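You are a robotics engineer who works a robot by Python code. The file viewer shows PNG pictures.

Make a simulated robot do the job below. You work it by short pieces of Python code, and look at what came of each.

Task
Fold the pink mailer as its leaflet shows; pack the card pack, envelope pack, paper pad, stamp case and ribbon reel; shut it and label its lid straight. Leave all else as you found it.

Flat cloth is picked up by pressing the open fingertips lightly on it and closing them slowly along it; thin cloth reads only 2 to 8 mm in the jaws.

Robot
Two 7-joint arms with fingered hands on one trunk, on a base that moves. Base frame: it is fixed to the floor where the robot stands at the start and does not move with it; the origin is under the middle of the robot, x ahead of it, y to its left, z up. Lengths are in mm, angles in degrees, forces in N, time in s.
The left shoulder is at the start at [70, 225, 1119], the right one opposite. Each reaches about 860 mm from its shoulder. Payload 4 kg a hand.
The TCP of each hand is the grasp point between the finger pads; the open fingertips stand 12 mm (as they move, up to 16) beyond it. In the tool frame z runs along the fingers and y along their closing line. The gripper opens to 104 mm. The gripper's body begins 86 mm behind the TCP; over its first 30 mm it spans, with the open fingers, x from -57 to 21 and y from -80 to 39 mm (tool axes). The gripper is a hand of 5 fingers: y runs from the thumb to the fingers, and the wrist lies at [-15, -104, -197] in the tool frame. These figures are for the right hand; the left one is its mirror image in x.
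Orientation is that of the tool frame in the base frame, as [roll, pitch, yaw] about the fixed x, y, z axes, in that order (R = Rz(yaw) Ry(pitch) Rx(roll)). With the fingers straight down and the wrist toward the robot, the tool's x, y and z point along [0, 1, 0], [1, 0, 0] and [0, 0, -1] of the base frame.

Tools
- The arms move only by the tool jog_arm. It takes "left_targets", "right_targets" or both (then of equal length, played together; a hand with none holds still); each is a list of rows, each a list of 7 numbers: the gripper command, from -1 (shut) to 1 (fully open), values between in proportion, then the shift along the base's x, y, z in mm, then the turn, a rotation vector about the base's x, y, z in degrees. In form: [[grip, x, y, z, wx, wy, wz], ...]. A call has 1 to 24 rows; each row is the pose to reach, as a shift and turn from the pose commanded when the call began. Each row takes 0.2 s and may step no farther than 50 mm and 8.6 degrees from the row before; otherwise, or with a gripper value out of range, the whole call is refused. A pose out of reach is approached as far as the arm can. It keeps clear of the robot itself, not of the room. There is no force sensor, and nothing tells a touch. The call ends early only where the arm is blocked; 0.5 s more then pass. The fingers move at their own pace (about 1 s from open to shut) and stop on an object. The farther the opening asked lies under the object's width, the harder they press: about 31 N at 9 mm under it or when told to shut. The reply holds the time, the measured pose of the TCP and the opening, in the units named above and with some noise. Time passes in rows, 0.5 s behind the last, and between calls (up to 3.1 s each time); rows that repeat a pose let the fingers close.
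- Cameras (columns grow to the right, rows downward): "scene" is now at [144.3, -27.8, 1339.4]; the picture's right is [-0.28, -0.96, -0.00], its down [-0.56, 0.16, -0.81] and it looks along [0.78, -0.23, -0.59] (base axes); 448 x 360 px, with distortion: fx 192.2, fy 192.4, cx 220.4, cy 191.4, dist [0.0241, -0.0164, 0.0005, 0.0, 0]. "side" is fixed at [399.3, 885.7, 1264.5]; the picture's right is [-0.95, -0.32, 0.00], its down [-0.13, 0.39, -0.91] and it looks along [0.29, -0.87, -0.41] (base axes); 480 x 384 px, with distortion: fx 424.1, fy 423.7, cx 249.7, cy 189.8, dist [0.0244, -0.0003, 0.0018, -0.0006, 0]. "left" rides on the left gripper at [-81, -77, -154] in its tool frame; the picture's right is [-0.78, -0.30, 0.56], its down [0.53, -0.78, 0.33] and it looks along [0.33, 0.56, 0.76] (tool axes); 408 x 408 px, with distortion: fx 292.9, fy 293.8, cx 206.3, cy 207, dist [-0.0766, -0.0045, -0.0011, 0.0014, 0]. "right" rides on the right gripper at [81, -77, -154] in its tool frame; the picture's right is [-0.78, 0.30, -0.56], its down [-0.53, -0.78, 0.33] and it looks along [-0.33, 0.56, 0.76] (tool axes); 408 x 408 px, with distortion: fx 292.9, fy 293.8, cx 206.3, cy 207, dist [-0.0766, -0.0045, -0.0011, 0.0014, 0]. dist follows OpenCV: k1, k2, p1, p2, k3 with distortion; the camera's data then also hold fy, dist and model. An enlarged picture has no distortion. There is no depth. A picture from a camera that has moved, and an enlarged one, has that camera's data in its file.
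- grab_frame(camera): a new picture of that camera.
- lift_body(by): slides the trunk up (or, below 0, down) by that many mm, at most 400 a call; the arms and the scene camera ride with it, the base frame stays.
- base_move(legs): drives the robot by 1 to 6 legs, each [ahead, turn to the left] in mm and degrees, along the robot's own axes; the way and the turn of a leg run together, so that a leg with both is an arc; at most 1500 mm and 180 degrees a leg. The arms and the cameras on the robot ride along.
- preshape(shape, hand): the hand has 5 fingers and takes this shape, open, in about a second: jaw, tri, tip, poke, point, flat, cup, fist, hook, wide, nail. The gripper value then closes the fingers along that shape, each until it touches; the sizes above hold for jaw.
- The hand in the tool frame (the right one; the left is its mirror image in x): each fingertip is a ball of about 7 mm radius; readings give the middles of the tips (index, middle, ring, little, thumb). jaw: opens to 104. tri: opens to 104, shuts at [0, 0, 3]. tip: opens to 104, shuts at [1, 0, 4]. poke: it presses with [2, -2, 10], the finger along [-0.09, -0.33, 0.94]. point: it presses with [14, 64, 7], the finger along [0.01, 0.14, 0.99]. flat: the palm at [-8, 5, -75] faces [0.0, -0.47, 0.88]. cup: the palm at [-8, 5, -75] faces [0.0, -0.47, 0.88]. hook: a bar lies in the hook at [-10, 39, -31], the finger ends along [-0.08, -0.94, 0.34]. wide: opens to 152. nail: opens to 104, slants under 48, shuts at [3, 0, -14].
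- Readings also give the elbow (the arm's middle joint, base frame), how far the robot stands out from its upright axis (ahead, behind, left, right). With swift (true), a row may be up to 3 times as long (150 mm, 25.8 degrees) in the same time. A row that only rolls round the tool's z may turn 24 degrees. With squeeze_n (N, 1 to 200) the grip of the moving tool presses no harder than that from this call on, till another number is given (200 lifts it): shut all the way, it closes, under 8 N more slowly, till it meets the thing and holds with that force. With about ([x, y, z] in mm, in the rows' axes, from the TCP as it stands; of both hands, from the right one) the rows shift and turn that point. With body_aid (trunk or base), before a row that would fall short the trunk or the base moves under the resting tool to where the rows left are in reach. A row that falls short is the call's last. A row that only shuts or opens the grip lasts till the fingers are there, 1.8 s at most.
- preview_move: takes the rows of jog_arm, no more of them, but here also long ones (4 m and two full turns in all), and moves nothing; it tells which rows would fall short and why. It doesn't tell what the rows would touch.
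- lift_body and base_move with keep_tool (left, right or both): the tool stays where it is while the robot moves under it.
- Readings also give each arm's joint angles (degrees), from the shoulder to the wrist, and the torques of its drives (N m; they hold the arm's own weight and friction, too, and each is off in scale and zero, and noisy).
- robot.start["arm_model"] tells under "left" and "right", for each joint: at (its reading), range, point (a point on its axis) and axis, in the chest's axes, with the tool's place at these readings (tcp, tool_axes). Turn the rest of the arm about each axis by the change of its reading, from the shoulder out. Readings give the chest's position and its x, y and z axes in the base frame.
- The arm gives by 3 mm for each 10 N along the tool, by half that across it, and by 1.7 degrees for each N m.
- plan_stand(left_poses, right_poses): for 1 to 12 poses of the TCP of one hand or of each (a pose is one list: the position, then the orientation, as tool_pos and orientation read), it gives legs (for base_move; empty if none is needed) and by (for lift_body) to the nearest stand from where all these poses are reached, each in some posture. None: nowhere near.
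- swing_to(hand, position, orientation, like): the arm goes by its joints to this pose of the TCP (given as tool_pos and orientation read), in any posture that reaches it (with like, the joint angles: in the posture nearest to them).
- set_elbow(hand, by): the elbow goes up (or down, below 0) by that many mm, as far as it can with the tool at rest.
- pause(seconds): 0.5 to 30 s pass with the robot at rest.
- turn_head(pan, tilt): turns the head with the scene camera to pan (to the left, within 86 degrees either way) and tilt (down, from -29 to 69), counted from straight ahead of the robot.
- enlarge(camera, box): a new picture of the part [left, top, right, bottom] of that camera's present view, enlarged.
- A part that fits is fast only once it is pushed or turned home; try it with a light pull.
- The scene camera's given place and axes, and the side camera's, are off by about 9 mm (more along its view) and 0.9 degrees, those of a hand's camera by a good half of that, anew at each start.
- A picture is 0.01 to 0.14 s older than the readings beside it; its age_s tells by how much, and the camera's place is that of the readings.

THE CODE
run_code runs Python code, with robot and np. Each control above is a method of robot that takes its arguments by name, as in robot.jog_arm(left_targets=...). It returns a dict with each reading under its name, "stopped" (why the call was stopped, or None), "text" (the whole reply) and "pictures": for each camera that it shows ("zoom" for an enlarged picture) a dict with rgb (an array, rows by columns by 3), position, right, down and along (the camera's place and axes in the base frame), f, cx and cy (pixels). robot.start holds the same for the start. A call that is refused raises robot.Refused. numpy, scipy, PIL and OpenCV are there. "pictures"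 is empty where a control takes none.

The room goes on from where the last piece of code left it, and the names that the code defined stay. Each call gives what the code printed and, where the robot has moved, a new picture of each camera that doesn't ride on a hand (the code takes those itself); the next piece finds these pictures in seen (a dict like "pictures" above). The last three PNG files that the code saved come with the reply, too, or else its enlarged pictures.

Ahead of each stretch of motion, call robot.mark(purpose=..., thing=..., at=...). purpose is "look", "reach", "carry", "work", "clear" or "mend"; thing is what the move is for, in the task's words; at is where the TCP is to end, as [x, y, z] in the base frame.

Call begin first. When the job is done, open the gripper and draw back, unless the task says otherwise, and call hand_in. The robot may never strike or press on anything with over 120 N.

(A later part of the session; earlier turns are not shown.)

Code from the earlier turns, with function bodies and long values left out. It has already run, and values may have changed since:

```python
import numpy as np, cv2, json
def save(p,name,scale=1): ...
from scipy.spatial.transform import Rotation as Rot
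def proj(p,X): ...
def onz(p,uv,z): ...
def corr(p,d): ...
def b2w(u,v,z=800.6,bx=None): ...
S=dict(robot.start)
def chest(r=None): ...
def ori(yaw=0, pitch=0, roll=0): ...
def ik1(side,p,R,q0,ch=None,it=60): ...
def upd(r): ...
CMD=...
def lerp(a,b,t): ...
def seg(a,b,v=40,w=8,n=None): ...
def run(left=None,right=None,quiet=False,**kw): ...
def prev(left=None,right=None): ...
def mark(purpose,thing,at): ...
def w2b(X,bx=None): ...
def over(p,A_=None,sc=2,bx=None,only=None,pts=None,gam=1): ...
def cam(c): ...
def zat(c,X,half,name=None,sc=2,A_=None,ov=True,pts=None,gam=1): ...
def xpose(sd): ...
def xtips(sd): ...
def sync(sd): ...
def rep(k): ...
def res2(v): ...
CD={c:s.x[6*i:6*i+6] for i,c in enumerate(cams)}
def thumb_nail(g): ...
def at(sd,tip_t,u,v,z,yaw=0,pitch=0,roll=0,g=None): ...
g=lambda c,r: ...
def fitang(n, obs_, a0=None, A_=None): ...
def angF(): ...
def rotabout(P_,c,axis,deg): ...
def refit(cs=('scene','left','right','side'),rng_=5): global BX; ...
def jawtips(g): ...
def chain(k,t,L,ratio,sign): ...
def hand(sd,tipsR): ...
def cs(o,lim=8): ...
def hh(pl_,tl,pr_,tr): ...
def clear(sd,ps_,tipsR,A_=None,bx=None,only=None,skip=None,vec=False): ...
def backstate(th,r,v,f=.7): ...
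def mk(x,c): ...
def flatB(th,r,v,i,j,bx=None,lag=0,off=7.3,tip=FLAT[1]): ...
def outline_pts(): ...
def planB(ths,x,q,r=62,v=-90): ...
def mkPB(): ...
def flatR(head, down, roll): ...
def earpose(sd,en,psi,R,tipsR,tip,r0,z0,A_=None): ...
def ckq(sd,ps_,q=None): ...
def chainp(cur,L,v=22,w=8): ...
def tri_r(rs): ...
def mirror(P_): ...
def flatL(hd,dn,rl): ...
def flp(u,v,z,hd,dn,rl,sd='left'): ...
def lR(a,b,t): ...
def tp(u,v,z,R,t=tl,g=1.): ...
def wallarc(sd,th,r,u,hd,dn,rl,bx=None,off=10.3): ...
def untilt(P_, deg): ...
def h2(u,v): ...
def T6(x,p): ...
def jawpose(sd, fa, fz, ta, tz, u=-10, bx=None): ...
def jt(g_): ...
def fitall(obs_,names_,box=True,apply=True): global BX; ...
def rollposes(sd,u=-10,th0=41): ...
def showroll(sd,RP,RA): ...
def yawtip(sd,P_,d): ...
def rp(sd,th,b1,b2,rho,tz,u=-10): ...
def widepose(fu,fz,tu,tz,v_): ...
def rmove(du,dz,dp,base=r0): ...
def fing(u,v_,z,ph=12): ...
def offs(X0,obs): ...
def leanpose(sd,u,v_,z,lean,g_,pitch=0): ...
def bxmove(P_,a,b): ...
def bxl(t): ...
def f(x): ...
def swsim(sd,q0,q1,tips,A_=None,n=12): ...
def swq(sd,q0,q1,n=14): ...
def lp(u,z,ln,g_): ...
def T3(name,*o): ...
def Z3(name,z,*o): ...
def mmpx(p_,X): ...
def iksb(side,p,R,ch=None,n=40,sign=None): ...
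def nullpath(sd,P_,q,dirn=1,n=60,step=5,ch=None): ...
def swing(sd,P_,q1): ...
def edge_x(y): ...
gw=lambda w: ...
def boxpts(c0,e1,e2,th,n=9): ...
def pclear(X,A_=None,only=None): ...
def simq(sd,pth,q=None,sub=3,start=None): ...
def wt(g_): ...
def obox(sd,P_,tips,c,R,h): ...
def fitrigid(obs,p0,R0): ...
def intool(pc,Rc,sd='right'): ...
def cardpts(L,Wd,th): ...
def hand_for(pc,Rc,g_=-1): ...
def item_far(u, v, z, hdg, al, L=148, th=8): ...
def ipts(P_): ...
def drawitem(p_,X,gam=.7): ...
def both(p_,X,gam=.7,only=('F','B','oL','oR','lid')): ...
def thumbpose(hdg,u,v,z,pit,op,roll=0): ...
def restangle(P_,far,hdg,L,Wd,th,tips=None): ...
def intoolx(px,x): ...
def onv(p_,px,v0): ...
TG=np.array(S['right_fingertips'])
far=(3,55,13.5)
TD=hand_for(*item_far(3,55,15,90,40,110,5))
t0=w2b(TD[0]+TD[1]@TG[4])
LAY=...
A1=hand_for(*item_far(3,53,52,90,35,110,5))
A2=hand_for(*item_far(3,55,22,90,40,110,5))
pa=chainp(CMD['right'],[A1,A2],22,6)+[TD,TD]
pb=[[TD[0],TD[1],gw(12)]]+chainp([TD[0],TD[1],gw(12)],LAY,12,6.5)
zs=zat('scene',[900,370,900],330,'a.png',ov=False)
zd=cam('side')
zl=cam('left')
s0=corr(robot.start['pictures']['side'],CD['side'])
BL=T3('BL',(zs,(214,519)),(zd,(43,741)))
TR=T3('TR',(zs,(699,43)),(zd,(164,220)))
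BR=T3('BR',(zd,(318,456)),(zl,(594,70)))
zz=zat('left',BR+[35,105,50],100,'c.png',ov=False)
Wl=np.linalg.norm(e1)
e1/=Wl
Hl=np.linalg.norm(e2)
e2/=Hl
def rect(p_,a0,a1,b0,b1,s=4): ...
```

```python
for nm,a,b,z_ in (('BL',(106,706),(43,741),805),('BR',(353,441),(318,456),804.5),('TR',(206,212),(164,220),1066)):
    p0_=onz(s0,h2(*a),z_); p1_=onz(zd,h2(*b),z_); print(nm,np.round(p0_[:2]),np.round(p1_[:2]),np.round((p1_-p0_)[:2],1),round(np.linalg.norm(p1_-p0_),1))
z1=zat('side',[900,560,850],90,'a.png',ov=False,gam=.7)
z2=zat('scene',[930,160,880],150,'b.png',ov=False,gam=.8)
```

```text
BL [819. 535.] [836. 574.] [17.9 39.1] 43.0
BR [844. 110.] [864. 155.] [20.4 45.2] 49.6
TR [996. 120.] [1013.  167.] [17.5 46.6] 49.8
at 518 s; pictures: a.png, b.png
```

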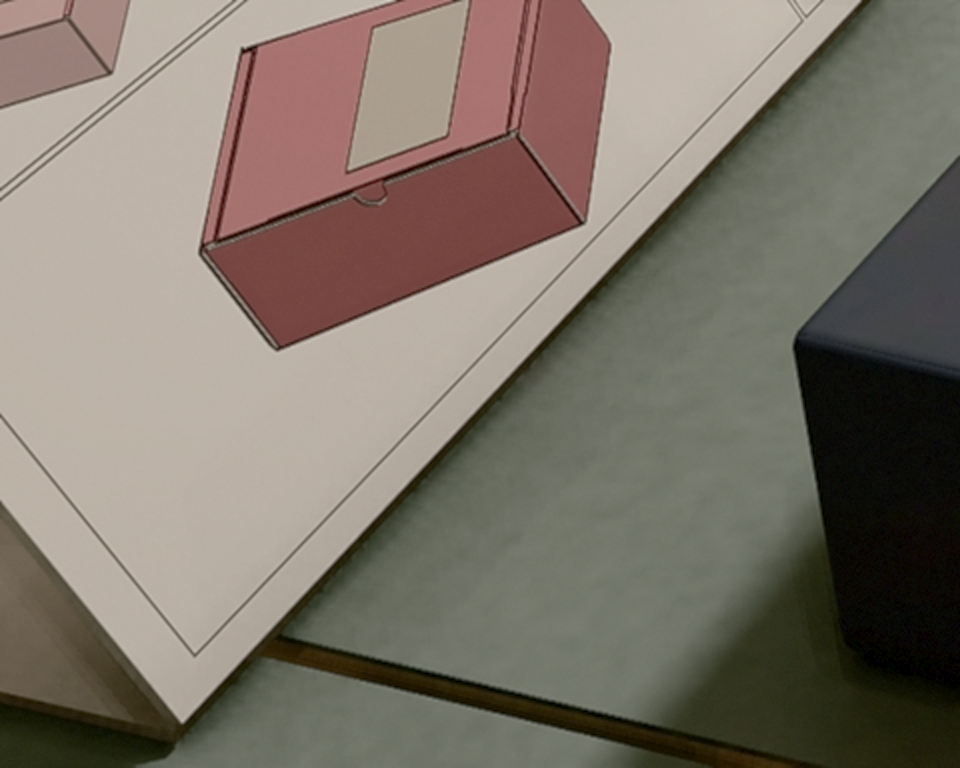

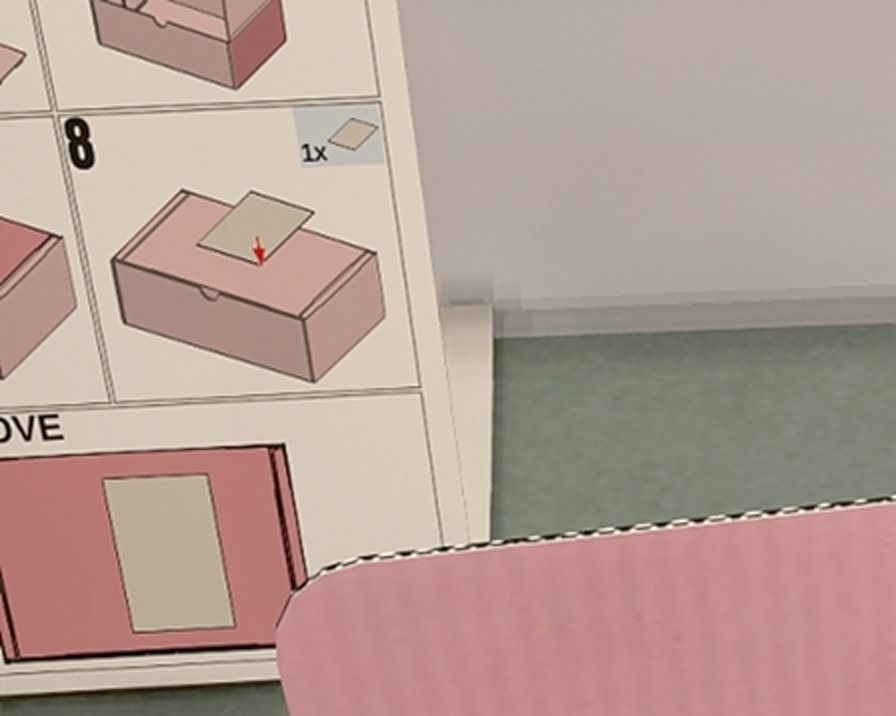

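```python
cp,cR=chest(); cur=CMD['right']
up=[cur[0]+[0,0,76],cur[1],gw(80)]
W1=[np.array([540,-240,935.]),ori(62,3,4),gw(105)]
p1=chainp(cur,[up,[np.array([522,-100,930.]),ori(88,10,0),gw(90)],W1],44,8); ok,q=simq('right',p1)[-1]; print(ok,np.round(q))
for P_ in p1: print(cs(clear('right',P_,wt(P_[2])),18),end=' / ')
dB=np.array([100,-1,-70.]); ch=(cp+dB,cR)
W1b=[W1[0]+dB,W1[1],W1[2]]
def simc(sd,pth,q,start,ch,sub=3):
    out=[]; cur=start
    for P_ in pth:
        for k in range(1,sub+1):
            X=lerp(cur,P_,k/sub); q,ok=ik1(sd,X[0],X[1],q,ch)
        out.append((ok,q.copy())); cur=P_
    return out
o=nullpath('right',W1b,q,1,70,6,ch); print(np.round(o[-1][0]),np.round(o[-1][1]))
HS=[np.array([833,-440,858.]),ori(1.4,2,7),gw(114)]
for q_,el in o[::-4][:4]:
    pth=seg(W1b,HS,40,8); oo=simc('right',pth,q_,W1b,ch); i=np.argmin([abs(q[5]) for _,q in oo])
    print('   ',np.round(el),all(a for a,_ in oo),'min',np.round(oo[i][1]),'end',np.round(oo[-1][1]),'maxstep',np.round(max(np.abs(oo[k+1][1]-oo[k][1]).max() for k in range(len(oo)-1))))
for nm,p_,R_ in (('stamp',[833,-440,814],ori(1.4,2,7)),('reel',[953,-256,810],ori(0,0,3)),('place',[513,36,840],ori(9,4,7)),('over',[513,20,920],ori(9,4,7)),('mid',[540,-200,915],ori(9,3,7))):
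    o=iksb('right',p_,R_,ch,30,-1); print(nm,[('%.0f'%a[0],np.round(a[1]).astype(int).tolist(),np.round(a[2]).astype(int).tolist()) for a in o[:1]])
print(robot.plan_stand(right_poses=[[953,-256,810]+list(Rot.from_matrix(ori(0,0,3)).as_euler('xyz',degrees=True)),[833,-440,814]+list(Rot.from_matrix(ori(1.4,2,7)).as_euler('xyz',degrees=True)),[513,36,840]+list(Rot.from_matrix(ori(9,4,7)).as_euler('xyz',degrees=True)),[513,20,920]+list(Rot.from_matrix(ori(9,4,7)).as_euler('xyz',degrees=True))])['text'])
```

```text
True [ 41.  71. -62. 113. -86.  45. 146.]
 /  /  /  /  /  /  /  /  / [ 111.   63. -147.  113.  -50.   18.  126.] [ 432. -517. 1251.]
    [ 432. -517. 1251.] False min [ 106.   57. -147.   80.  -48.   11.  165.] end [ 103.   53. -147.   73.  -48.   11.  172.] maxstep 8.0
    [ 416. -527. 1226.] False min [ 103.   53. -147.   73.  -48.   11.  172.] end [ 103.   53. -147.   73.  -48.   11.  172.] maxstep 7.0
    [ 401. -534. 1199.] False min [ 103.   53. -147.   73.  -48.   11.  172.] end [ 103.   53. -147.   73.  -48.   11.  172.] maxstep 11.0
    [ 389. -536. 1175.] False min [ 103.   53. -147.   73.  -48.   11.  172.] end [ 103.   53. -147.   73.  -48.   11.  172.] maxstep 29.0
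stamp [('67', [33, 49, -29, 69, 62, -48, -1], [413, -470, 1030])]
reel [('42', [57, 22, -51, 44, 44, -48, 18], [546, -337, 1050])]
place [('13', [72, 8, -121, 131, 17, -97, 126], [588, -259, 1097])]
over [('3', [89, 7, -117, 141, 33, -97, 134], [608, -250, 1198])]
mid []
legs: [[0.0, -45.0], [212.1, 0.0], [0.0, 75.0]]
by: 0.0
at 518 s; pictures: scene, side
```

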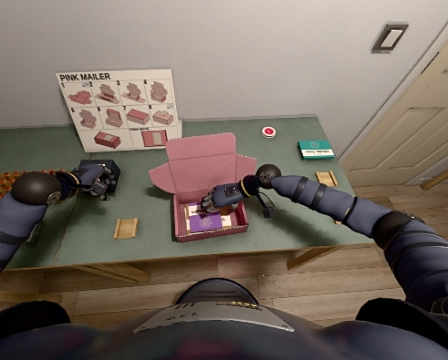

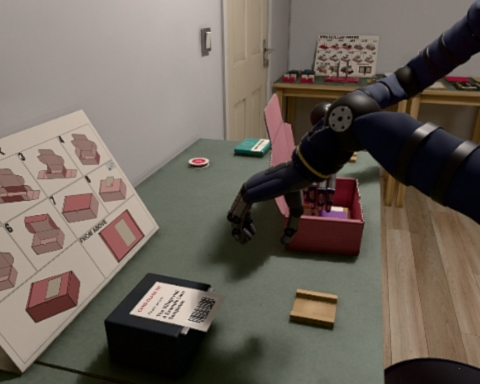

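```python
q=np.array(S['right_joint angles'])
for W1p,h1 in (([560,-250,900],55),([590,-290,875],45)):
    W1=[np.array(W1p,float),ori(h1,2,5),gw(105)]
    p1=chainp(cur,[up,[np.array([522,-110,930.]),ori(86,10,0),gw(90)],W1],44,8); ok,q1=simq('right',p1)[-1]
    o=nullpath('right',W1,q1,1,70,6); print(W1p,np.round(q1),np.round(o[-1][0]),np.round(o[-1][1]))
    for W2p in ([640,-345,850],[680,-385,850]):
      for q_,el in o[::-5][:2]:
        W2=[np.array(W2p,float),ori(3,-2,4),gw(112)]
        pth=seg(W1,W2,30,7); oo=simq('right',pth,q_,start=W1); i=np.argmin([abs(q[5]) for _,q in oo])
        print('   ',W2p,np.round(el),all(a for a,_ in oo),'min',np.round(oo[i][1]),'end',np.round(oo[-1][1]),'maxstep',np.round(max(np.abs(oo[k+1][1]-oo[k][1]).max() for k in range(len(oo)-1))))
for dz in (-130,-160,-190):
    o=iksb('right',[833,-440,814],ori(1.4,2,7),(cp+[0,0,dz],cR),20,-1); print(dz,[('%.0f'%a[0],np.round(a[1]).astype(int).tolist(),np.round(a[2]).astype(int).tolist()) for a in o[:1]])
    o=iksb('right',[540,-190,915],ori(9,3,7),(cp+[0,0,dz],cR),20,-1); print('  mid',[('%.0f'%a[0],np.round(a[1]).astype(int).tolist(),np.round(a[2]).astype(int).tolist()) for a in o[:1]])
    print('  left',ik1('left',CMD['left'][0],CMD['left'][1],S['left_joint angles'],(cp+[0,0,dz],cR)))
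```

```text
[560, -250, 900] [ 40.  68. -63. 107. -90.  41. 151.] [ 105.   59. -147.  107.  -43.   12.  124.] [ 355. -504. 1310.]
    [640, -345, 850] [ 355. -504. 1310.] False min [  94.   53. -147.   84.  -51.    0.  172.] end [  94.   53. -147.   84.  -51.    0.  172.] maxstep 23.0
    [640, -345, 850] [ 337. -516. 1285.] False min [  94.   53. -147.   84.  -51.    0.  172.] end [  94.   53. -147.   84.  -51.    0.  172.] maxstep 13.0
    [680, -385, 850] [ 355. -504. 1310.] False min [  96.   53. -147.   82.  -55.    3.  172.] end [  94.   50. -147.   77.  -49.    4.  172.] maxstep 17.0
    [680, -385, 850] [ 337. -516. 1285.] False min [  96.   53. -147.   82.  -55.    3.  172.] end [  94.   50. -147.   77.  -49.    4.  172.] maxstep 13.0
[590, -290, 875] [ 38.  67. -63.  99. -90.  36. 154.] [ 101.   58. -147.   99.  -24.    9.  110.] [ 358. -503. 1297.]
    [640, -345, 850] [ 358. -503. 1297.] False min [  94.   53. -147.   84.  -51.    0.  172.] end [  94.   53. -147.   84.  -51.    0.  172.] maxstep 40.0
    [640, -345, 850] [ 347. -510. 1284.] False min [  94.   53. -147.   84.  -51.    0.  172.] end [  94.   53. -147.   84.  -51.    0.  172.] maxstep 37.0
    [680, -385, 850] [ 358. -503. 1297.] False min [  97.   55. -147.   87.  -62.    3.  172.] end [  94.   50. -147.   77.  -49.    4.  172.] maxstep 27.0
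    [680, -385, 850] [ 347. -510. 1284.] False min [  97.   55. -147.   87.  -62.    3.  172.] end [  94.   50. -147.   77.  -49.    4.  172.] maxstep 27.0
-130 [('36', [56, 32, -21, 38, 53, -57, -18], [424, -396, 1008])]
  mid [('4', [78, 70, -89, 140, 45, -64, 72], [307, -529, 1123])]
  left (array([  3.87,  61.9 ,   6.48, 133.86,  50.88, -84.4 ,  35.52]), True)
-160 [('40', [58, 35, -26, 42, 56, -59, -14], [421, -409, 989])]
  mid [('4', [81, 70, -84, 140, 52, -67, 70], [307, -530, 1100])]
  left (array([  9.67,  64.97,   5.72, 133.94,  55.83, -87.19,  37.15]), True)
-190 [('43', [71, 44, -63, 45, 82, -51, -6], [414, -445, 1015])]
  mid [('4', [83, 70, -79, 140, 59, -71, 68], [309, -529, 1077])]
  left (array([ 16.79,  68.6 ,   3.28, 133.37,  61.06, -89.05,  38.98]), True)
at 518 s; pictures: none, as the robot has not moved
```

```python
for dz in (-80,-100,-130):
    ch=(cp+[0,0,dz],cR); P_=[np.array([833,-440,814.]),ori(1.4,2,7)]
    q_,ok=ik1('right',P_[0],P_[1],[80,40,-120,40,-20,20,130],ch); print(dz,ok,np.round(q_))
    if ok:
        o=nullpath('right',P_,q_,1,60,5,ch); 
        if o: print('   up',np.round(o[-1][0]),np.round(o[-1][1])); q_=o[-1][0]
        a=[P_[0]+[0,0,20],P_[1],0]; b=[np.array([680,-370,845.]),ori(15,0,7),0]; c=[np.array([610,-300,850.]),ori(9,0,7),0]; d=[np.array([545,-190,915.]),ori(9,3,7),0]; e=[np.array([512,30,915.]),ori(9,4,7),0]
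        pth=chainp(P_+[0],[a,b,c,d,e],30,7); oo=simc('right',pth,q_,P_+[0],ch); i=np.argmin([abs(q[5]) for _,q in oo])
        print('   ',all(a for a,_ in oo),'min',np.round(pth[i][0]),np.round(oo[i][1]),'end',np.round(oo[-1][1]),'maxstep',np.round(max(np.abs(oo[k+1][1]-oo[k][1]).max() for k in range(len(oo)-1))))
        for _,q in oo[::2]: print('      ',_,np.round(q))
```

```text
-80 True [  79.   33. -130.   26.  -19.   30.  144.]
   up [  82.   31. -147.   26.    3.   29.  136.] [ 461. -388. 1143.]
    False min [ 541. -162.  915.] [ 110.   60. -147.  113.  -53.    1.  172.] end [ 107.    8. -125.  128.   39.  -70.  132.] maxstep 69.0
       True [  86.   33. -147.   32.   -1.   28.  139.]
       True [  97.   42. -147.   58.  -14.   17.  142.]
       True [ 103.   50. -147.   75.  -35.   12.  155.]
       False [ 107.   57. -147.   87.  -59.   12.  172.]
       False [ 107.   60. -147.   93.  -59.   10.  172.]
       False [ 107.   63. -147.   98.  -58.    8.  172.]
       False [ 109.   65. -147.  104.  -59.    7.  172.]
       False [ 111.   65. -147.  110.  -58.    6.  172.]
       False [ 110.   60. -147.  113.  -53.    1.  172.]
       False [ 108.   46. -147.  113.  -41.   -8.  172.]
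       True [ 110.   23. -133.  135.   31.  -63.  128.]
       True [ 108.   13. -127.  131.   36.  -68.  131.]
-100 True [  84.   35. -133.   32.  -20.   28.  147.]
   up [  86.   33. -147.   32.   -1.   28.  139.] [ 459. -398. 1145.]
    False min [ 537. -135.  915.] [ 113.   54. -147.  113.  -47.   -0.  172.] end [ 117.    4. -129.  129.   43.  -63.  138.] maxstep 64.0
       True [  90.   34. -147.   36.   -6.   27.  143.]
       True [ 100.   44. -147.   60.  -20.   18.  148.]
       True [ 106.   51. -147.   76.  -42.   14.  162.]
       False [ 110.   58. -147.   88.  -59.   14.  172.]
       False [ 110.   61. -147.   94.  -59.   13.  172.]
       False [ 110.   64. -147.   99.  -59.   11.  172.]
       False [ 113.   66. -147.  105.  -59.   10.  172.]
       False [ 115.   67. -147.  110.  -58.    9.  172.]
       False [ 114.   60. -147.  113.  -52.    4.  172.]
       False [ 112.   47. -147.  113.  -40.   -5.  172.]
       True [ 120.   18. -138.  136.   33.  -57.  135.]
       True [ 118.    9. -132.  132.   40.  -62.  137.]
-130 True [  90.   37. -137.   38.  -22.   28.  151.]
   up [  92.   35. -147.   38.   -8.   27.  144.] [ 454. -409. 1142.]
    False min [ 533. -108.  915.] [ 118.   47. -147.  114.  -38.    0.  172.] end [ 126.    2. -129.  131.   49.  -57.  139.] maxstep 66.0
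       True [  95.   36. -147.   41.  -12.   27.  148.]
       True [ 104.   45. -147.   63.  -28.   20.  156.]
       True [ 111.   53. -147.   79.  -49.   17.  169.]
       False [ 115.   60. -147.   90.  -59.   19.  172.]
       False [ 115.   63. -147.   95.  -59.   18.  172.]
       False [ 115.   66. -147.  100.  -59.   16.  172.]
       False [ 118.   68. -147.  106.  -59.   16.  172.]
       False [ 120.   68. -147.  111.  -57.   15.  172.]
       False [ 119.   61. -147.  114.  -51.    9.  172.]
       False [ 118.   47. -147.  114.  -38.    0.  172.]
       True [ 128.   17. -139.  138.   38.  -52.  136.]
       True [ 126.    7. -132.  134.   45.  -56.  139.]
at 518 s; pictures: none, as the robot has not moved
```

```python
dB=np.array([70,-.7,0]); ch=(cp+dB,cR)
W1=[np.array([590,-300,895.]),ori(42,2,5),gw(105)]
p1=chainp(cur,[up,[np.array([522,-110,930.]),ori(86,10,0),gw(90)],W1],44,8); ok,q1=simq('right',p1)[-1]; print(np.round(q1))
W1b=[W1[0]+dB,W1[1],W1[2]]
o=nullpath('right',W1b,q1,1,70,6,ch); q_=o[-1][0]; print(np.round(q_),np.round(o[-1][1]))
HS=[np.array([833,-440,858.]),ori(1.4,2,7),gw(114)]; GS=[np.array([833,-440,814.]),ori(1.4,2,7),gw(114)]
Wm=[np.array([770,-390,872.]),ori(18,2,7),gw(112)]
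pth=chainp(W1b,[Wm,HS,GS],40,8); oo=simc('right',pth,q_,W1b,ch)
for P_,(ok,q) in zip(pth,oo): print(np.round(P_[0]),ok,np.round(q))
q_=oo[-1][1]
for hb in (8,16,22):
    a=[GS[0]+[-3,3,22],ori(3,2,7),0]; b=[np.array([735,-370,843.]),ori(hb,0,7),0]; c=[np.array([660,-290,850.]),ori(9,0,7),0]; d=[np.array([545,-180,915.]),ori(9,3,7),0]; e=[np.array([512,30,915.]),ori(9,4,7),0]
    pth=chainp(GS,[a,b,c,d,e],30,7); oo=simc('right',pth,q_,GS,ch); i=np.argmin([abs(q[5]) for _,q in oo])
    print(hb,all(a for a,_ in oo),'min',np.round(pth[i][0]),np.round(oo[i][1]),'end',np.round(oo[-1][1]),'maxstep',np.round(max(np.abs(oo[k+1][1]-oo[k][1]).max() for k in range(len(oo)-1))),'q4max',max(q[3] for _,q in oo))
```

```text
[ 39.  70. -62. 102. -91.  37. 158.]
[ 104.   62. -147.  102.  -44.   10.  132.] [ 410. -514. 1305.]
[ 688. -323.  889.] True [ 101.   61. -143.   96.  -41.   11.  133.]
[ 715. -345.  884.] True [  97.   60. -140.   89.  -38.   11.  134.]
[ 742. -368.  878.] True [  93.   58. -137.   82.  -35.   12.  135.]
[ 770. -390.  872.] True [  90.   56. -134.   74.  -32.   13.  137.]
[ 791. -407.  867.] True [  88.   53. -134.   69.  -29.   12.  140.]
[ 812. -423.  863.] True [  87.   50. -134.   62.  -27.   12.  144.]
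[ 833. -440.  858.] True [  85.   46. -135.   55.  -25.   13.  147.]
[ 833. -440.  836.] True [  79.   45. -130.   51.  -24.   13.  144.]
[ 833. -440.  814.] True [  74.   44. -125.   46.  -23.   14.  140.]
8 False min [ 759. -387.  841.] [  93.   50. -147.   78.   -7.   -1.  128.] end [  74.   12. -118.  130.   18.  -92.  122.] maxstep 23.0 q4max 140.16889836878246
16 True min [ 716. -350.  845.] [  95.   54. -147.   89.   13.   -4.   99.] end [  73.   13. -117.  130.   17.  -92.  121.] maxstep 44.0 q4max 140.16923312851034
22 True min [ 716. -350.  845.] [  95.   54. -146.   87.  -33.    1.  141.] end [  72.   13. -117.  130.   17.  -92.  120.] maxstep 45.0 q4max 140.1693359967301
at 518 s; pictures: none, as the robot has not moved
```

```python
mark('clear','paper pad',W1[0])
run(right=p1)
mark('reach','stamp case',HS[0])
def bmove(legs,keep=None):
    c0=chest(); r=upd(robot.base_move(legs=legs,**({'keep_tool':keep} if keep else {}))); print(S['robot x, y, heading'],r.get('stopped'))
    for sd in ('left','right'):
        if keep not in (sd,'both'):
            c1=chest(); Rm=c1[1]@c0[1].T; CMD[sd][0]=c1[0]+Rm@(CMD[sd][0]-c0[0]); CMD[sd][1]=Rm@CMD[sd][1]
        rep(sd)
bmove([[70,0]])
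upd(robot.set_elbow(hand='right',by=250)); print(S['right_joint angles'],S['right_elbow'])
pth=chainp(CMD['right'],[Wm,HS],40,8); oo=simq('right',pth+[GS]); print(all(a for a,_ in oo),np.round(oo[-1][1]))
prev(right=pth+[GS])
```

```text
right t 520.8 pos [ 590.58 -298.73  894.67] err(box) [ 0.77  1.16 -0.33] rot err [ 0.   -0.03 -0.13] gap 101.2 q [ 37.  69. -60. 102. -93.  37. 159.]
[182.7, -4.1, -0.4] None
left t 522.2 pos [631.14 332.11 937.47] err(box) [ 2.79 -3.05 -0.4 ] rot err [-0.   -0.07 -0.42] gap 41.7 q [-10.  52.   0. 126.  33. -67.  30.]
right t 522.2 pos [ 663.44 -299.97  893.27] err(box) [1.28 0.22 0.4 ] rot err [-0.18 -0.05  0.02] gap 101.1 q [ 37.  69. -60. 102. -93.  37. 159.]
[103.4, 63.4, -144.1, 102.5, -55.5, 11.2, 141.9] [402.1, -518.6, 1295.2]
True [  73.   45. -121.   47.  -32.   15.  147.]
every row is in reach
at 525 s; pictures: scene, side
```

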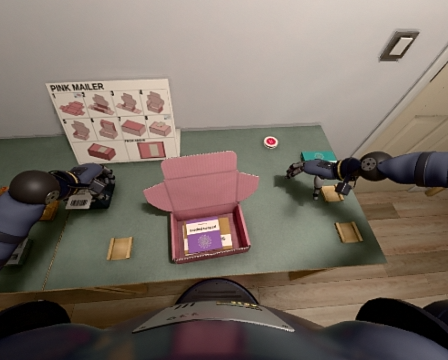

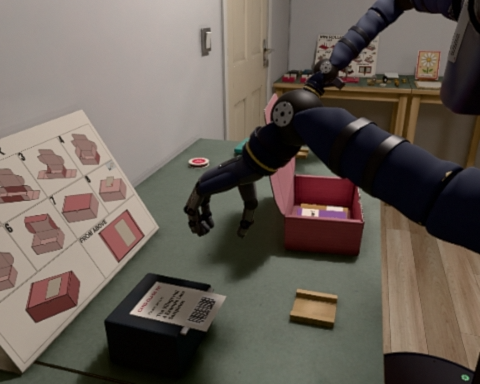

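```python
CMD['right'][0]=CMD['right'][0]+[.6,-.6,.5]; CMD['left'][0]=CMD['left'][0]+[1.4,-1.3,-.2]
run(right=pth); print(S['right_fingertips'])
zr=cam('right'); save(over(zr,only=[],gam=.7),'c.png')
zs=zat('scene',[830,-450,815],110,'a.png',ov=False,gam=.7)
zd=zat('side',[830,-450,815],100,'b.png',ov=False,gam=.7)
```

```text
right t 526.5 pos [ 829.14 -437.49  860.14] err(box) [-3.42  3.08  2.14] rot err [-0.17  0.05  0.05] gap 112.8 q [  86.   48. -134.   58.  -34.   12.  155.]
[[6.3, 59.3, 1.9], [-11.6, 63.2, 1.0], [-28.6, 64.5, -2.5], [-42.4, 60.2, -21.9], [0.3, -63.6, -1.1]]
at 526 s; pictures: scene, side, c.png, a.png, b.png
```

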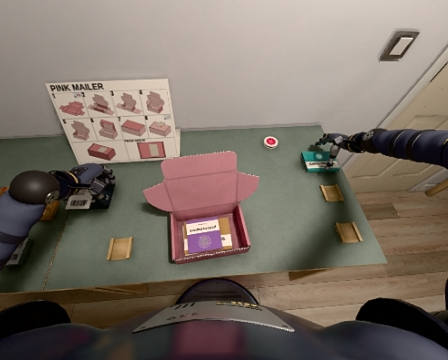

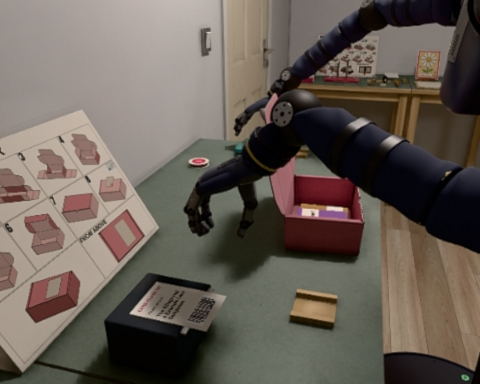

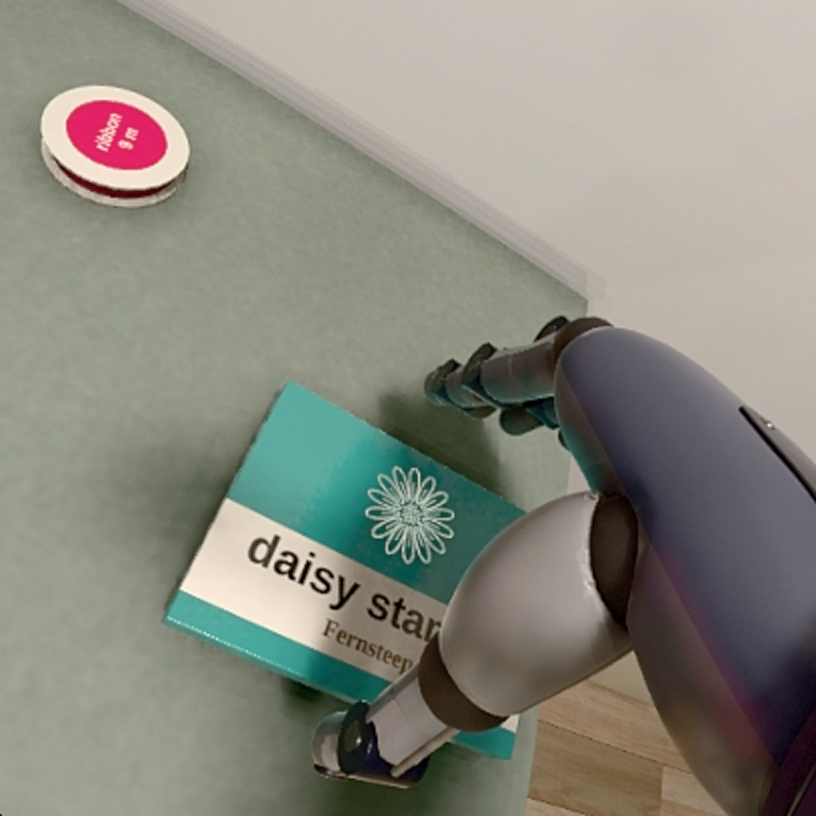

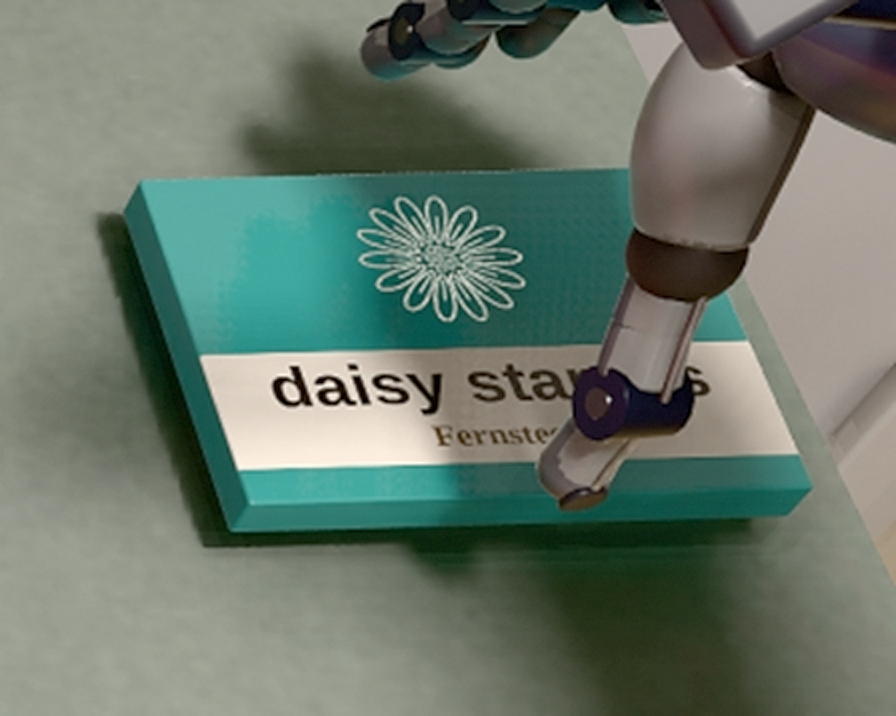

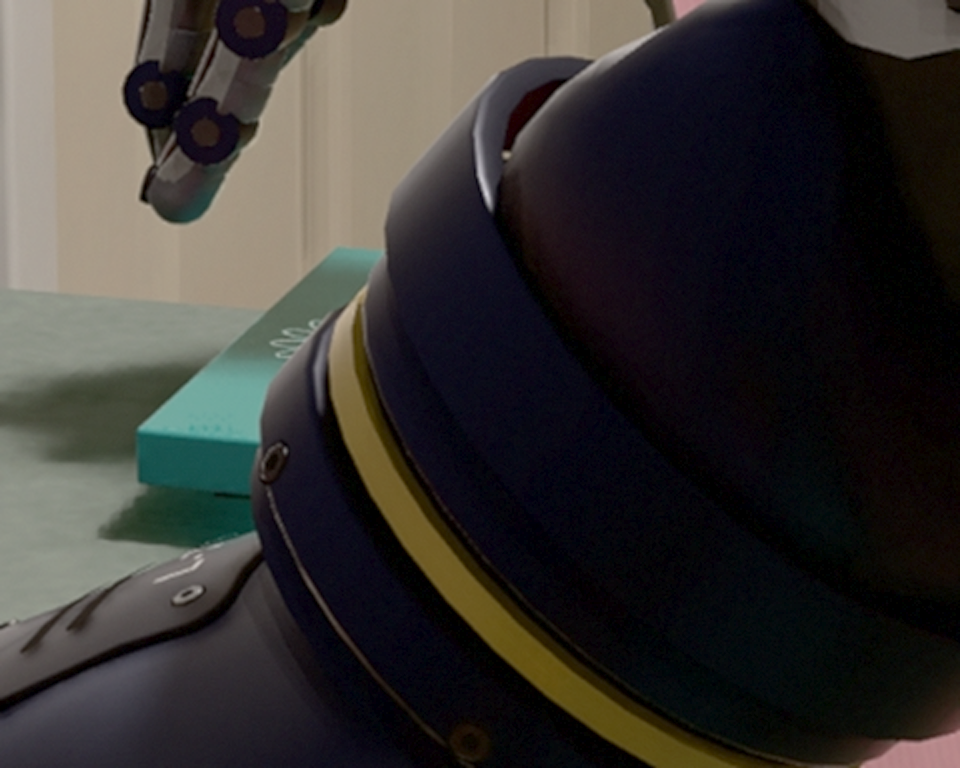

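```python
import inspect
zr=zat('right',np.array([833,-451,823.]),110,'zr.png',ov=False)
zs=zat('scene',np.array([833,-451,823.]),110,'zs.png',ov=False)
```

```text
at 526 s; pictures: zr.png, zs.png
```

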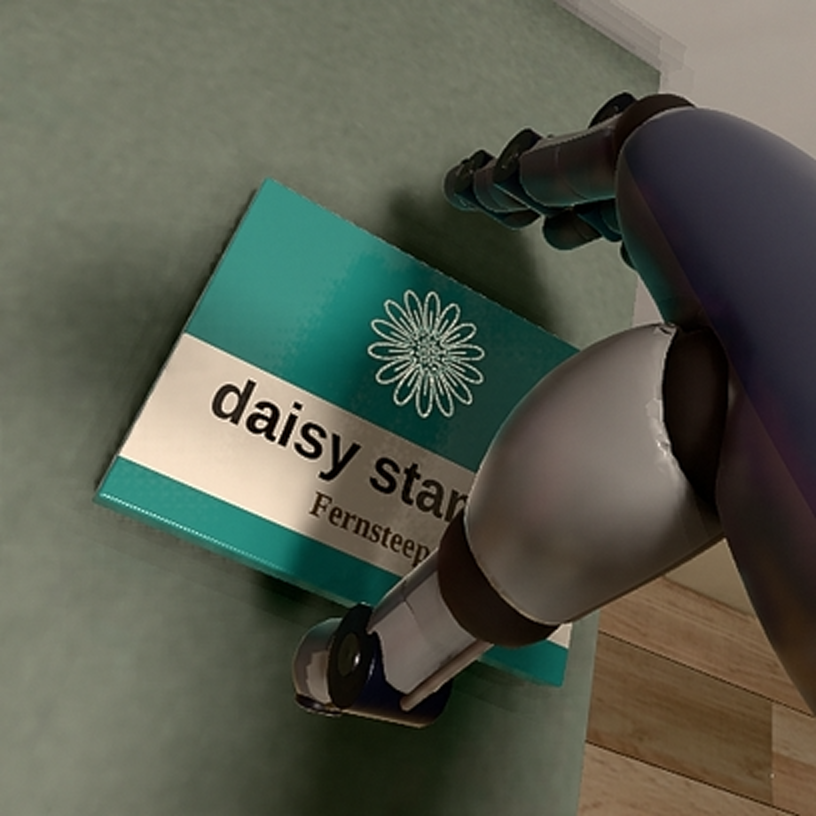

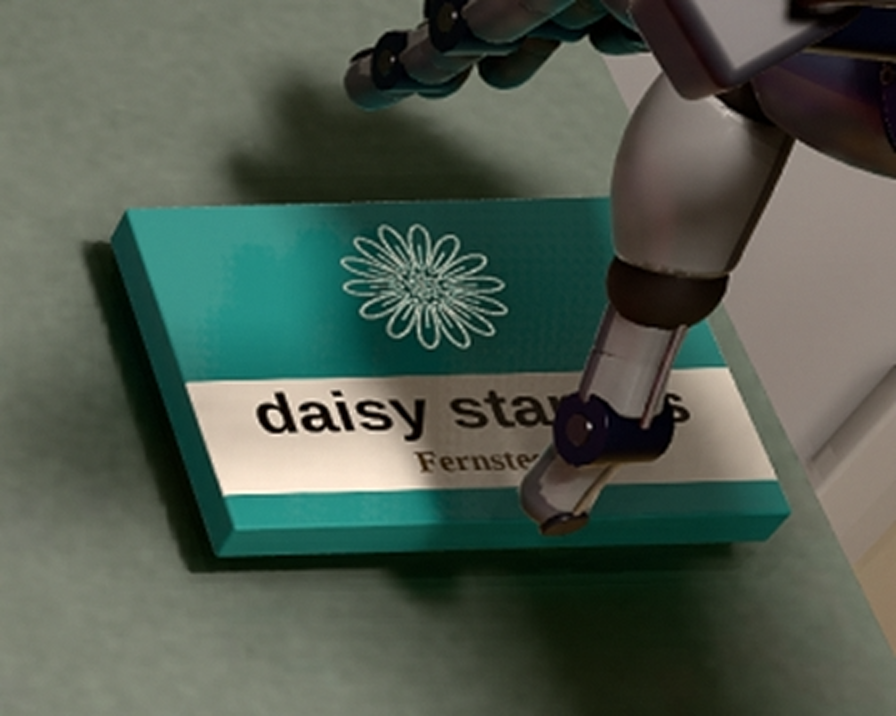

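```python
FLc=T3('FL',(zr,(268,179)),(zs,(128,209)))
NLc=T3('NL',(zr,(99,492)),(zs,(232,526)))
NRc=T3('NR',(zr,(565,672)),(zs,(790,512)))
Z3('FL',823.4,(zr,(268,179)),(zs,(128,209)));Z3('NL',823.4,(zr,(99,492)),(zs,(232,526)));Z3('NR',823.4,(zr,(565,672)),(zs,(790,512)))
print(xpose('right')); print(xtips('right'))
print(S['right_finger_gap'])
```

```text
FL [ 878.5 -381.2  826.1] [1.6, 1.6]
NL [ 780.6 -383.   826.9] [1.0, 1.0]
NR [ 787.  -518.1  823.2] [1.0, 1.0]
FL [array([ 878.4, -381.8]), array([ 882.9, -382.7])]
NL [array([ 780.5, -383.8]), array([ 783.9, -384.4])]
NR [array([ 787. , -516.8]), array([ 787.1, -519.2])]
(array([ 829.14, -437.49,  860.14]), array([[-0.03,  1.  ,  0.03],
       [ 0.99,  0.02,  0.12],
       [ 0.12,  0.03, -0.99]]))
[[ 888.3  -429.75  861.  ]
 [ 892.61 -447.54  859.9 ]
 [ 894.23 -464.81  861.39]
 [ 889.68 -480.92  878.86]
 [ 765.55 -438.67  859.12]]
112.8
at 526 s; pictures: none, as the robot has not moved
```

```python
GS=[np.array([837.5,-442,814.]),ori(1.8,2,7),gw(120)]
p1=chainp(CMD['right'],[[np.array([837.5,-442,840.]),GS[1],gw(120)],GS],v=18)
for ok,q in simq('right',p1): print(ok,np.round(q))
prev(right=p1)
mark('reach','stamp case',GS[0])
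run(right=p1)
print(xtips('right'))
zr=zat('right',np.array([833,-451,820.]),110,'zr.png',ov=False)
zs=zat('scene',np.array([833,-451,820.]),110,'zs.png',ov=False)
```

```text
True [  82.   47. -129.   53.  -33.   14.  152.]
True [  79.   46. -126.   51.  -32.   15.  149.]
True [  76.   45. -123.   48.  -31.   16.  147.]
True [  72.   44. -120.   45.  -30.   16.  145.]
every row is in reach
right t 528.3 pos [ 834.74 -439.85  814.89] err(box) [-2.4   2.55  0.89] rot err [-0.25 -0.   -0.31] gap 116.0 q [  74.   44. -122.   47.  -31.   14.  146.]
[[ 899.13 -431.83  817.41]
 [ 901.32 -449.71  817.46]
 [ 903.26 -466.46  818.14]
 [ 900.72 -483.88  836.24]
 [ 767.92 -442.47  815.47]]
at 528 s; pictures: scene, side, zr.png, zs.png
```

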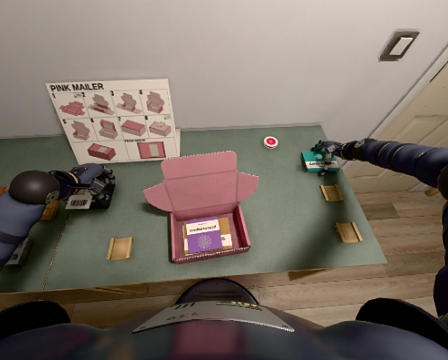

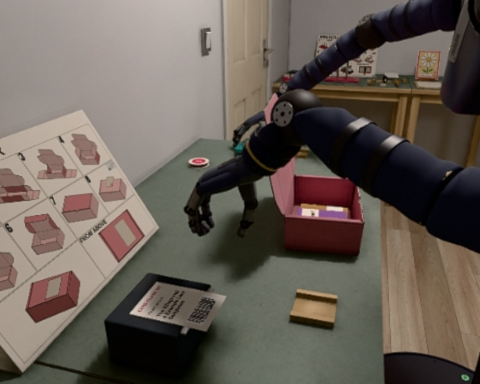

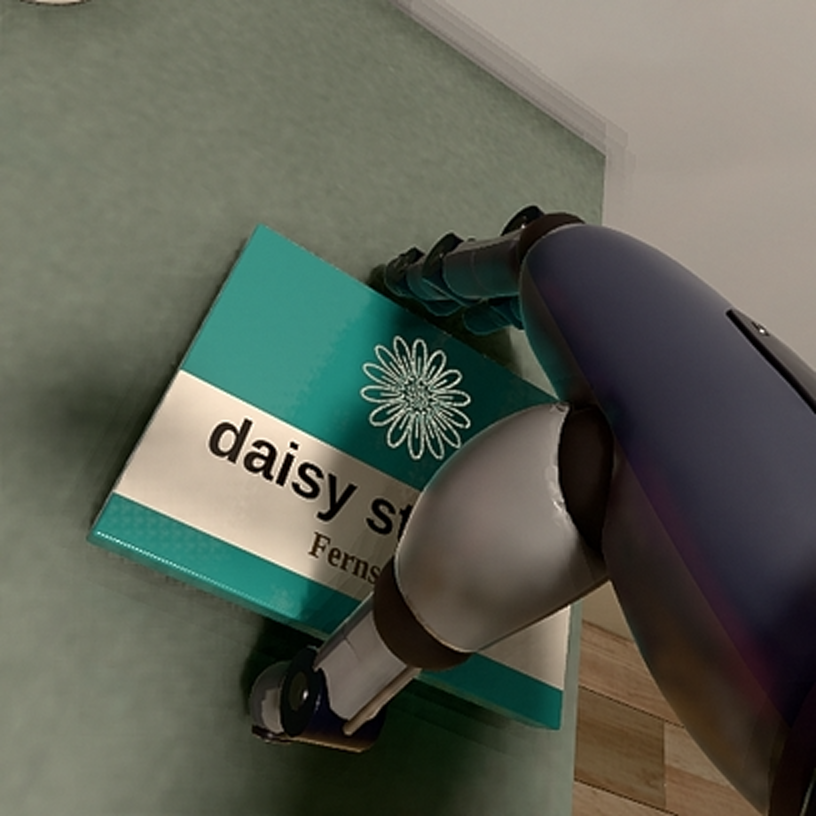

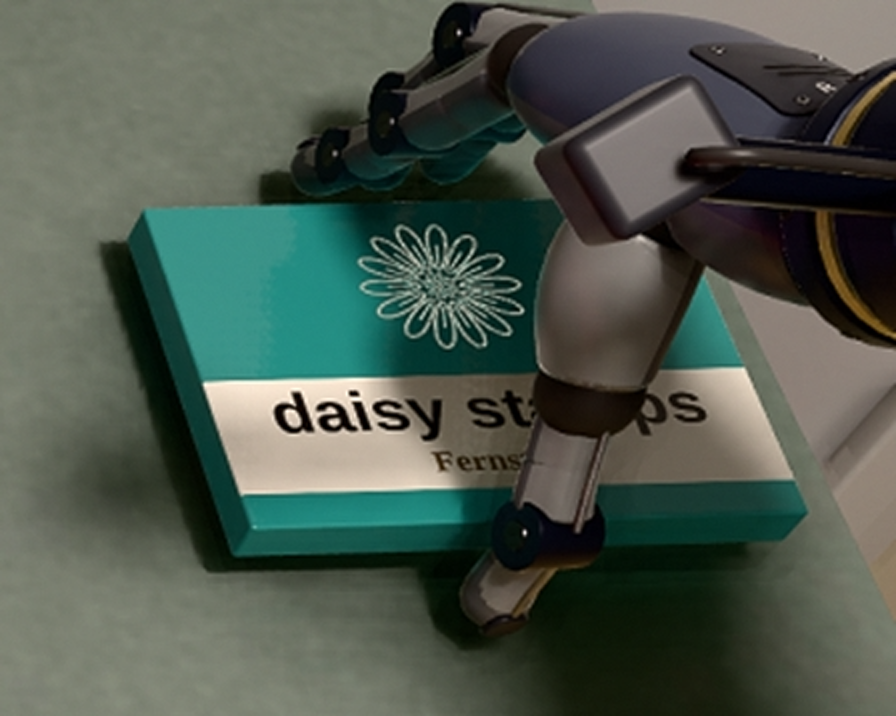

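```python
mark('reach','stamp case',GS[0])
G1=[GS[0],GS[1],-1]
run(right=[G1,G1,G1],squeeze_n=10)
print(S['right_finger_gap']); print(xtips('right'))
mark('carry','stamp case',GS[0]+[-1,1,14])
run(right=seg(G1,[GS[0]+[-1,1,14],GS[1],-1],n=2))
print(xtips('right'))
zr=zat('right',np.array([833,-451,832.]),110,'zr.png',ov=False)
zs=zat('scene',np.array([833,-451,832.]),110,'zs.png',ov=False)
```

```text
right t 529.6 pos [ 834.8  -439.9   814.83] err(box) [-2.34  2.49  0.83] rot err [-0.26 -0.03 -0.31] gap 103.2 q [  74.   44. -122.   47.  -31.   14.  146.]
103.2
[[ 890.52 -432.29  813.82]
 [ 885.06 -449.62  811.78]
 [ 885.29 -466.8   813.17]
 [ 890.6  -483.66  829.17]
 [ 770.72 -441.74  813.75]]
right t 530.5 pos [ 832.08 -438.24  830.39] err(box) [-3.94  3.41  2.39] rot err [-0.21 -0.04 -0.3 ] gap 100.5 q [  78.   46. -126.   51.  -32.   13.  149.]
[[ 886.13 -430.98  828.69]
 [ 883.68 -449.22  827.33]
 [ 883.68 -465.4   828.72]
 [ 889.03 -482.3   846.61]
 [ 773.05 -438.73  827.39]]
at 531 s; pictures: scene, side, zr.png, zs.png
```

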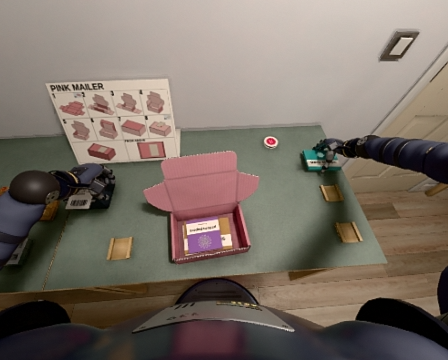

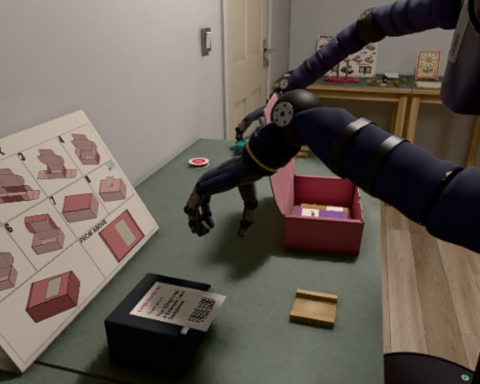

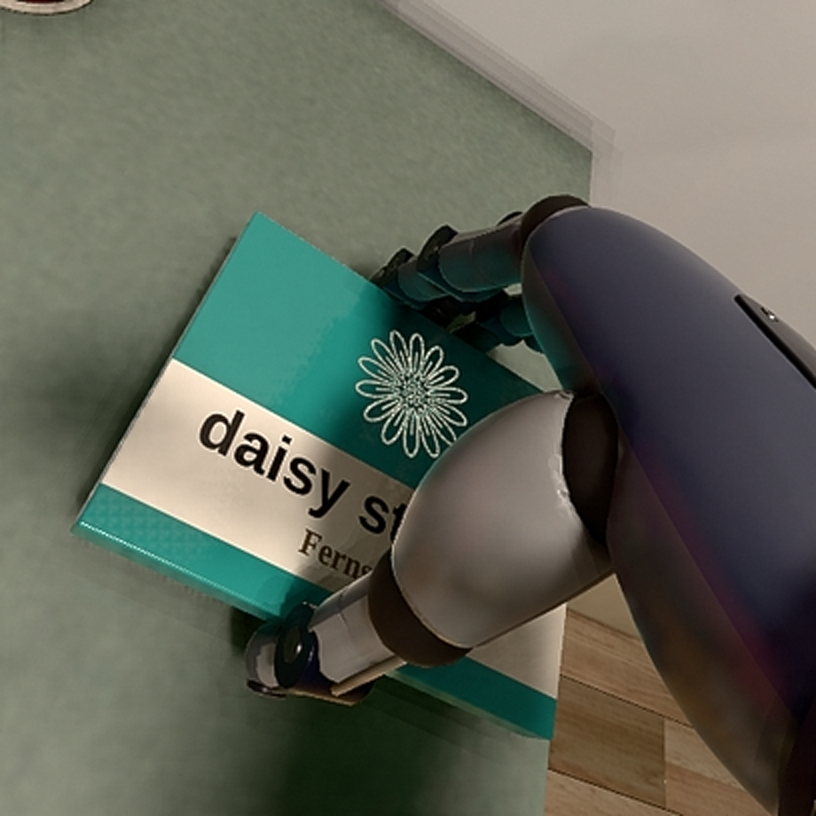

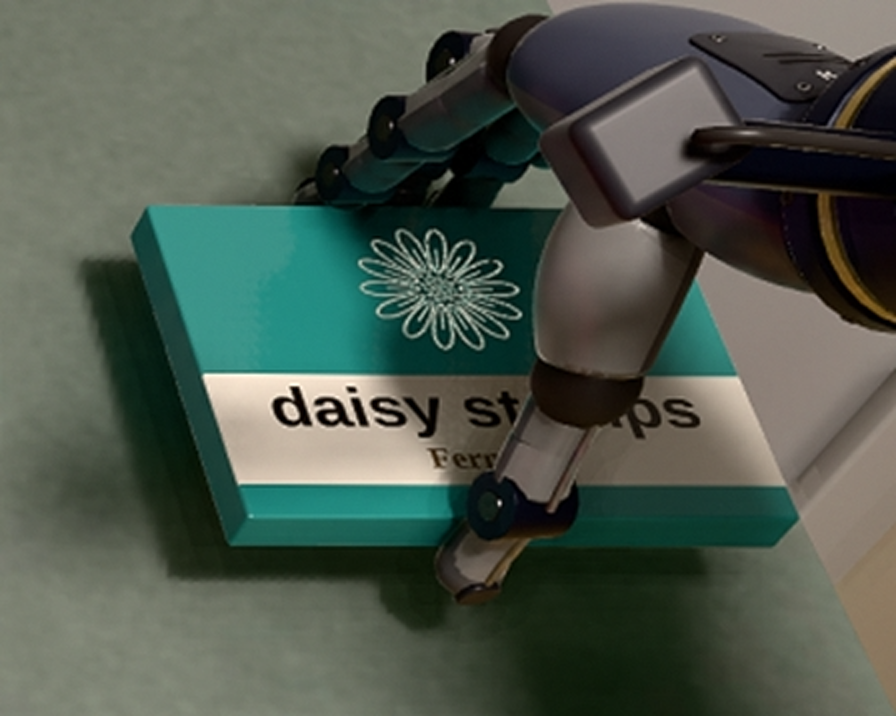

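```python
FLc=T3('FL',(zr,(256,211)),(zs,(149,205)))
NLc=T3('NL',(zr,(79,522)),(zs,(247,516)))
NRc=T3('NR',(zr,(553,728)),(zs,(799,518)))
p,R=xpose('right')
for X in (FLc,NLc,NRc): print(R.T@(X-p))
print(S['right_elbow'] if 'right_elbow' in S else [k for k in S])
cur=CMD['right']
L=[[GS[0]+[-10,8,26],ori(3,1,7),-1],[np.array([735,-370,848.]),ori(18,0,7),-1],[np.array([660,-290,855.]),ori(9,0,7),-1],[np.array([545,-180,915.]),ori(9,0,7),-1],[np.array([512,30,915.]),ori(9,2,7),-1]]
pc=chainp(cur,L,v=25)
for (ok,q),P_ in zip(simq('right',pc),pc): print(ok,np.round(q),np.round(P_[0]))
prev(right=pc)
```

```text
FL [ 875.6 -380.3  840.4] [2.2, 2.2]
NL [ 777.5 -380.1  843.1] [1.2, 1.2]
NR [ 779.8 -512.9  838. ] [1.8, 1.8]
[57.59 45.14 -1.59]
[ 60.62 -52.79  -7.48]
[-71.81 -53.6  -18.12]
[480.9, -454.7, 1213.5]
True [  81.   47. -129.   54.  -33.   14.  150.] [ 828. -434.  840.]
True [  83.   49. -131.   61.  -34.   12.  150.] [ 809. -421.  842.]
True [  86.   51. -133.   67.  -36.   11.  150.] [ 790. -408.  843.]
True [  88.   53. -136.   73.  -38.    9.  149.] [ 772. -396.  845.]
True [  90.   55. -138.   78.  -39.    8.  149.] [ 754. -383.  846.]
True [  93.   56. -140.   82.  -41.    7.  148.] [ 735. -370.  848.]
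False [  97.   55. -147.   87.  -61.    1.  172.] [ 720. -354.  849.]
False [  97.   56. -147.   90.  -60.    0.  172.] [ 705. -338.  851.]
False [  96.   57. -147.   92.  -59.   -1.  172.] [ 690. -322.  852.]
False [  96.   57. -147.   94.  -59.   -3.  172.] [ 675. -306.  854.]
True [  95.   60. -141.  109.   14.  -25.   99.] [ 660. -290.  855.]
True [  95.   61. -141.  114.   13.  -29.   99.] [ 644. -274.  864.]
True [  95.   62. -141.  119.   12.  -33.  100.] [ 627. -259.  872.]
True [  95.   62. -140.  123.   12.  -38.  101.] [ 611. -243.  881.]
True [  95.   62. -140.  128.   11.  -42.  102.] [ 594. -227.  889.]
True [  94.   61. -139.  132.   11.  -47.  103.] [ 578. -211.  898.]
True [  94.   60. -138.  136.   10.  -52.  105.] [ 561. -196.  906.]
True [  92.   58. -137.  140.    9.  -57.  107.] [ 545. -180.  915.]
True [  90.   53. -135.  140.   10.  -62.  110.] [ 541. -157.  915.]
True [  87.   47. -132.  140.   10.  -67.  113.] [ 538. -133.  915.]
True [  85.   42. -130.  140.   12.  -71.  115.] [ 534. -110.  915.]
True [  83.   37. -128.  139.   13.  -76.  117.] [530. -87. 915.]
True [  82.   31. -125.  138.   15.  -79.  119.] [527. -63. 915.]
True [  80.   26. -123.  137.   17.  -83.  120.] [523. -40. 915.]
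True [  79.   21. -121.  135.   18.  -85.  121.] [519. -17. 915.]
True [  77.   17. -119.  132.   20.  -88.  122.] [516.   7. 915.]
True [  76.   12. -118.  130.   21.  -90.  122.] [512.  30. 915.]
right hand would fall short: row 15, 16, 17, 18, 19, 20, 21, 22, 23, 24 (row 15: joint 5, 7 at its end (1 is at the shoulder); short by 9.0 mm and 0.0 degrees; another posture of the arm reaches the last pose; with body_aid the robot looks for a place from which the rows are in reach)
at 531 s; pictures: scene, side
```

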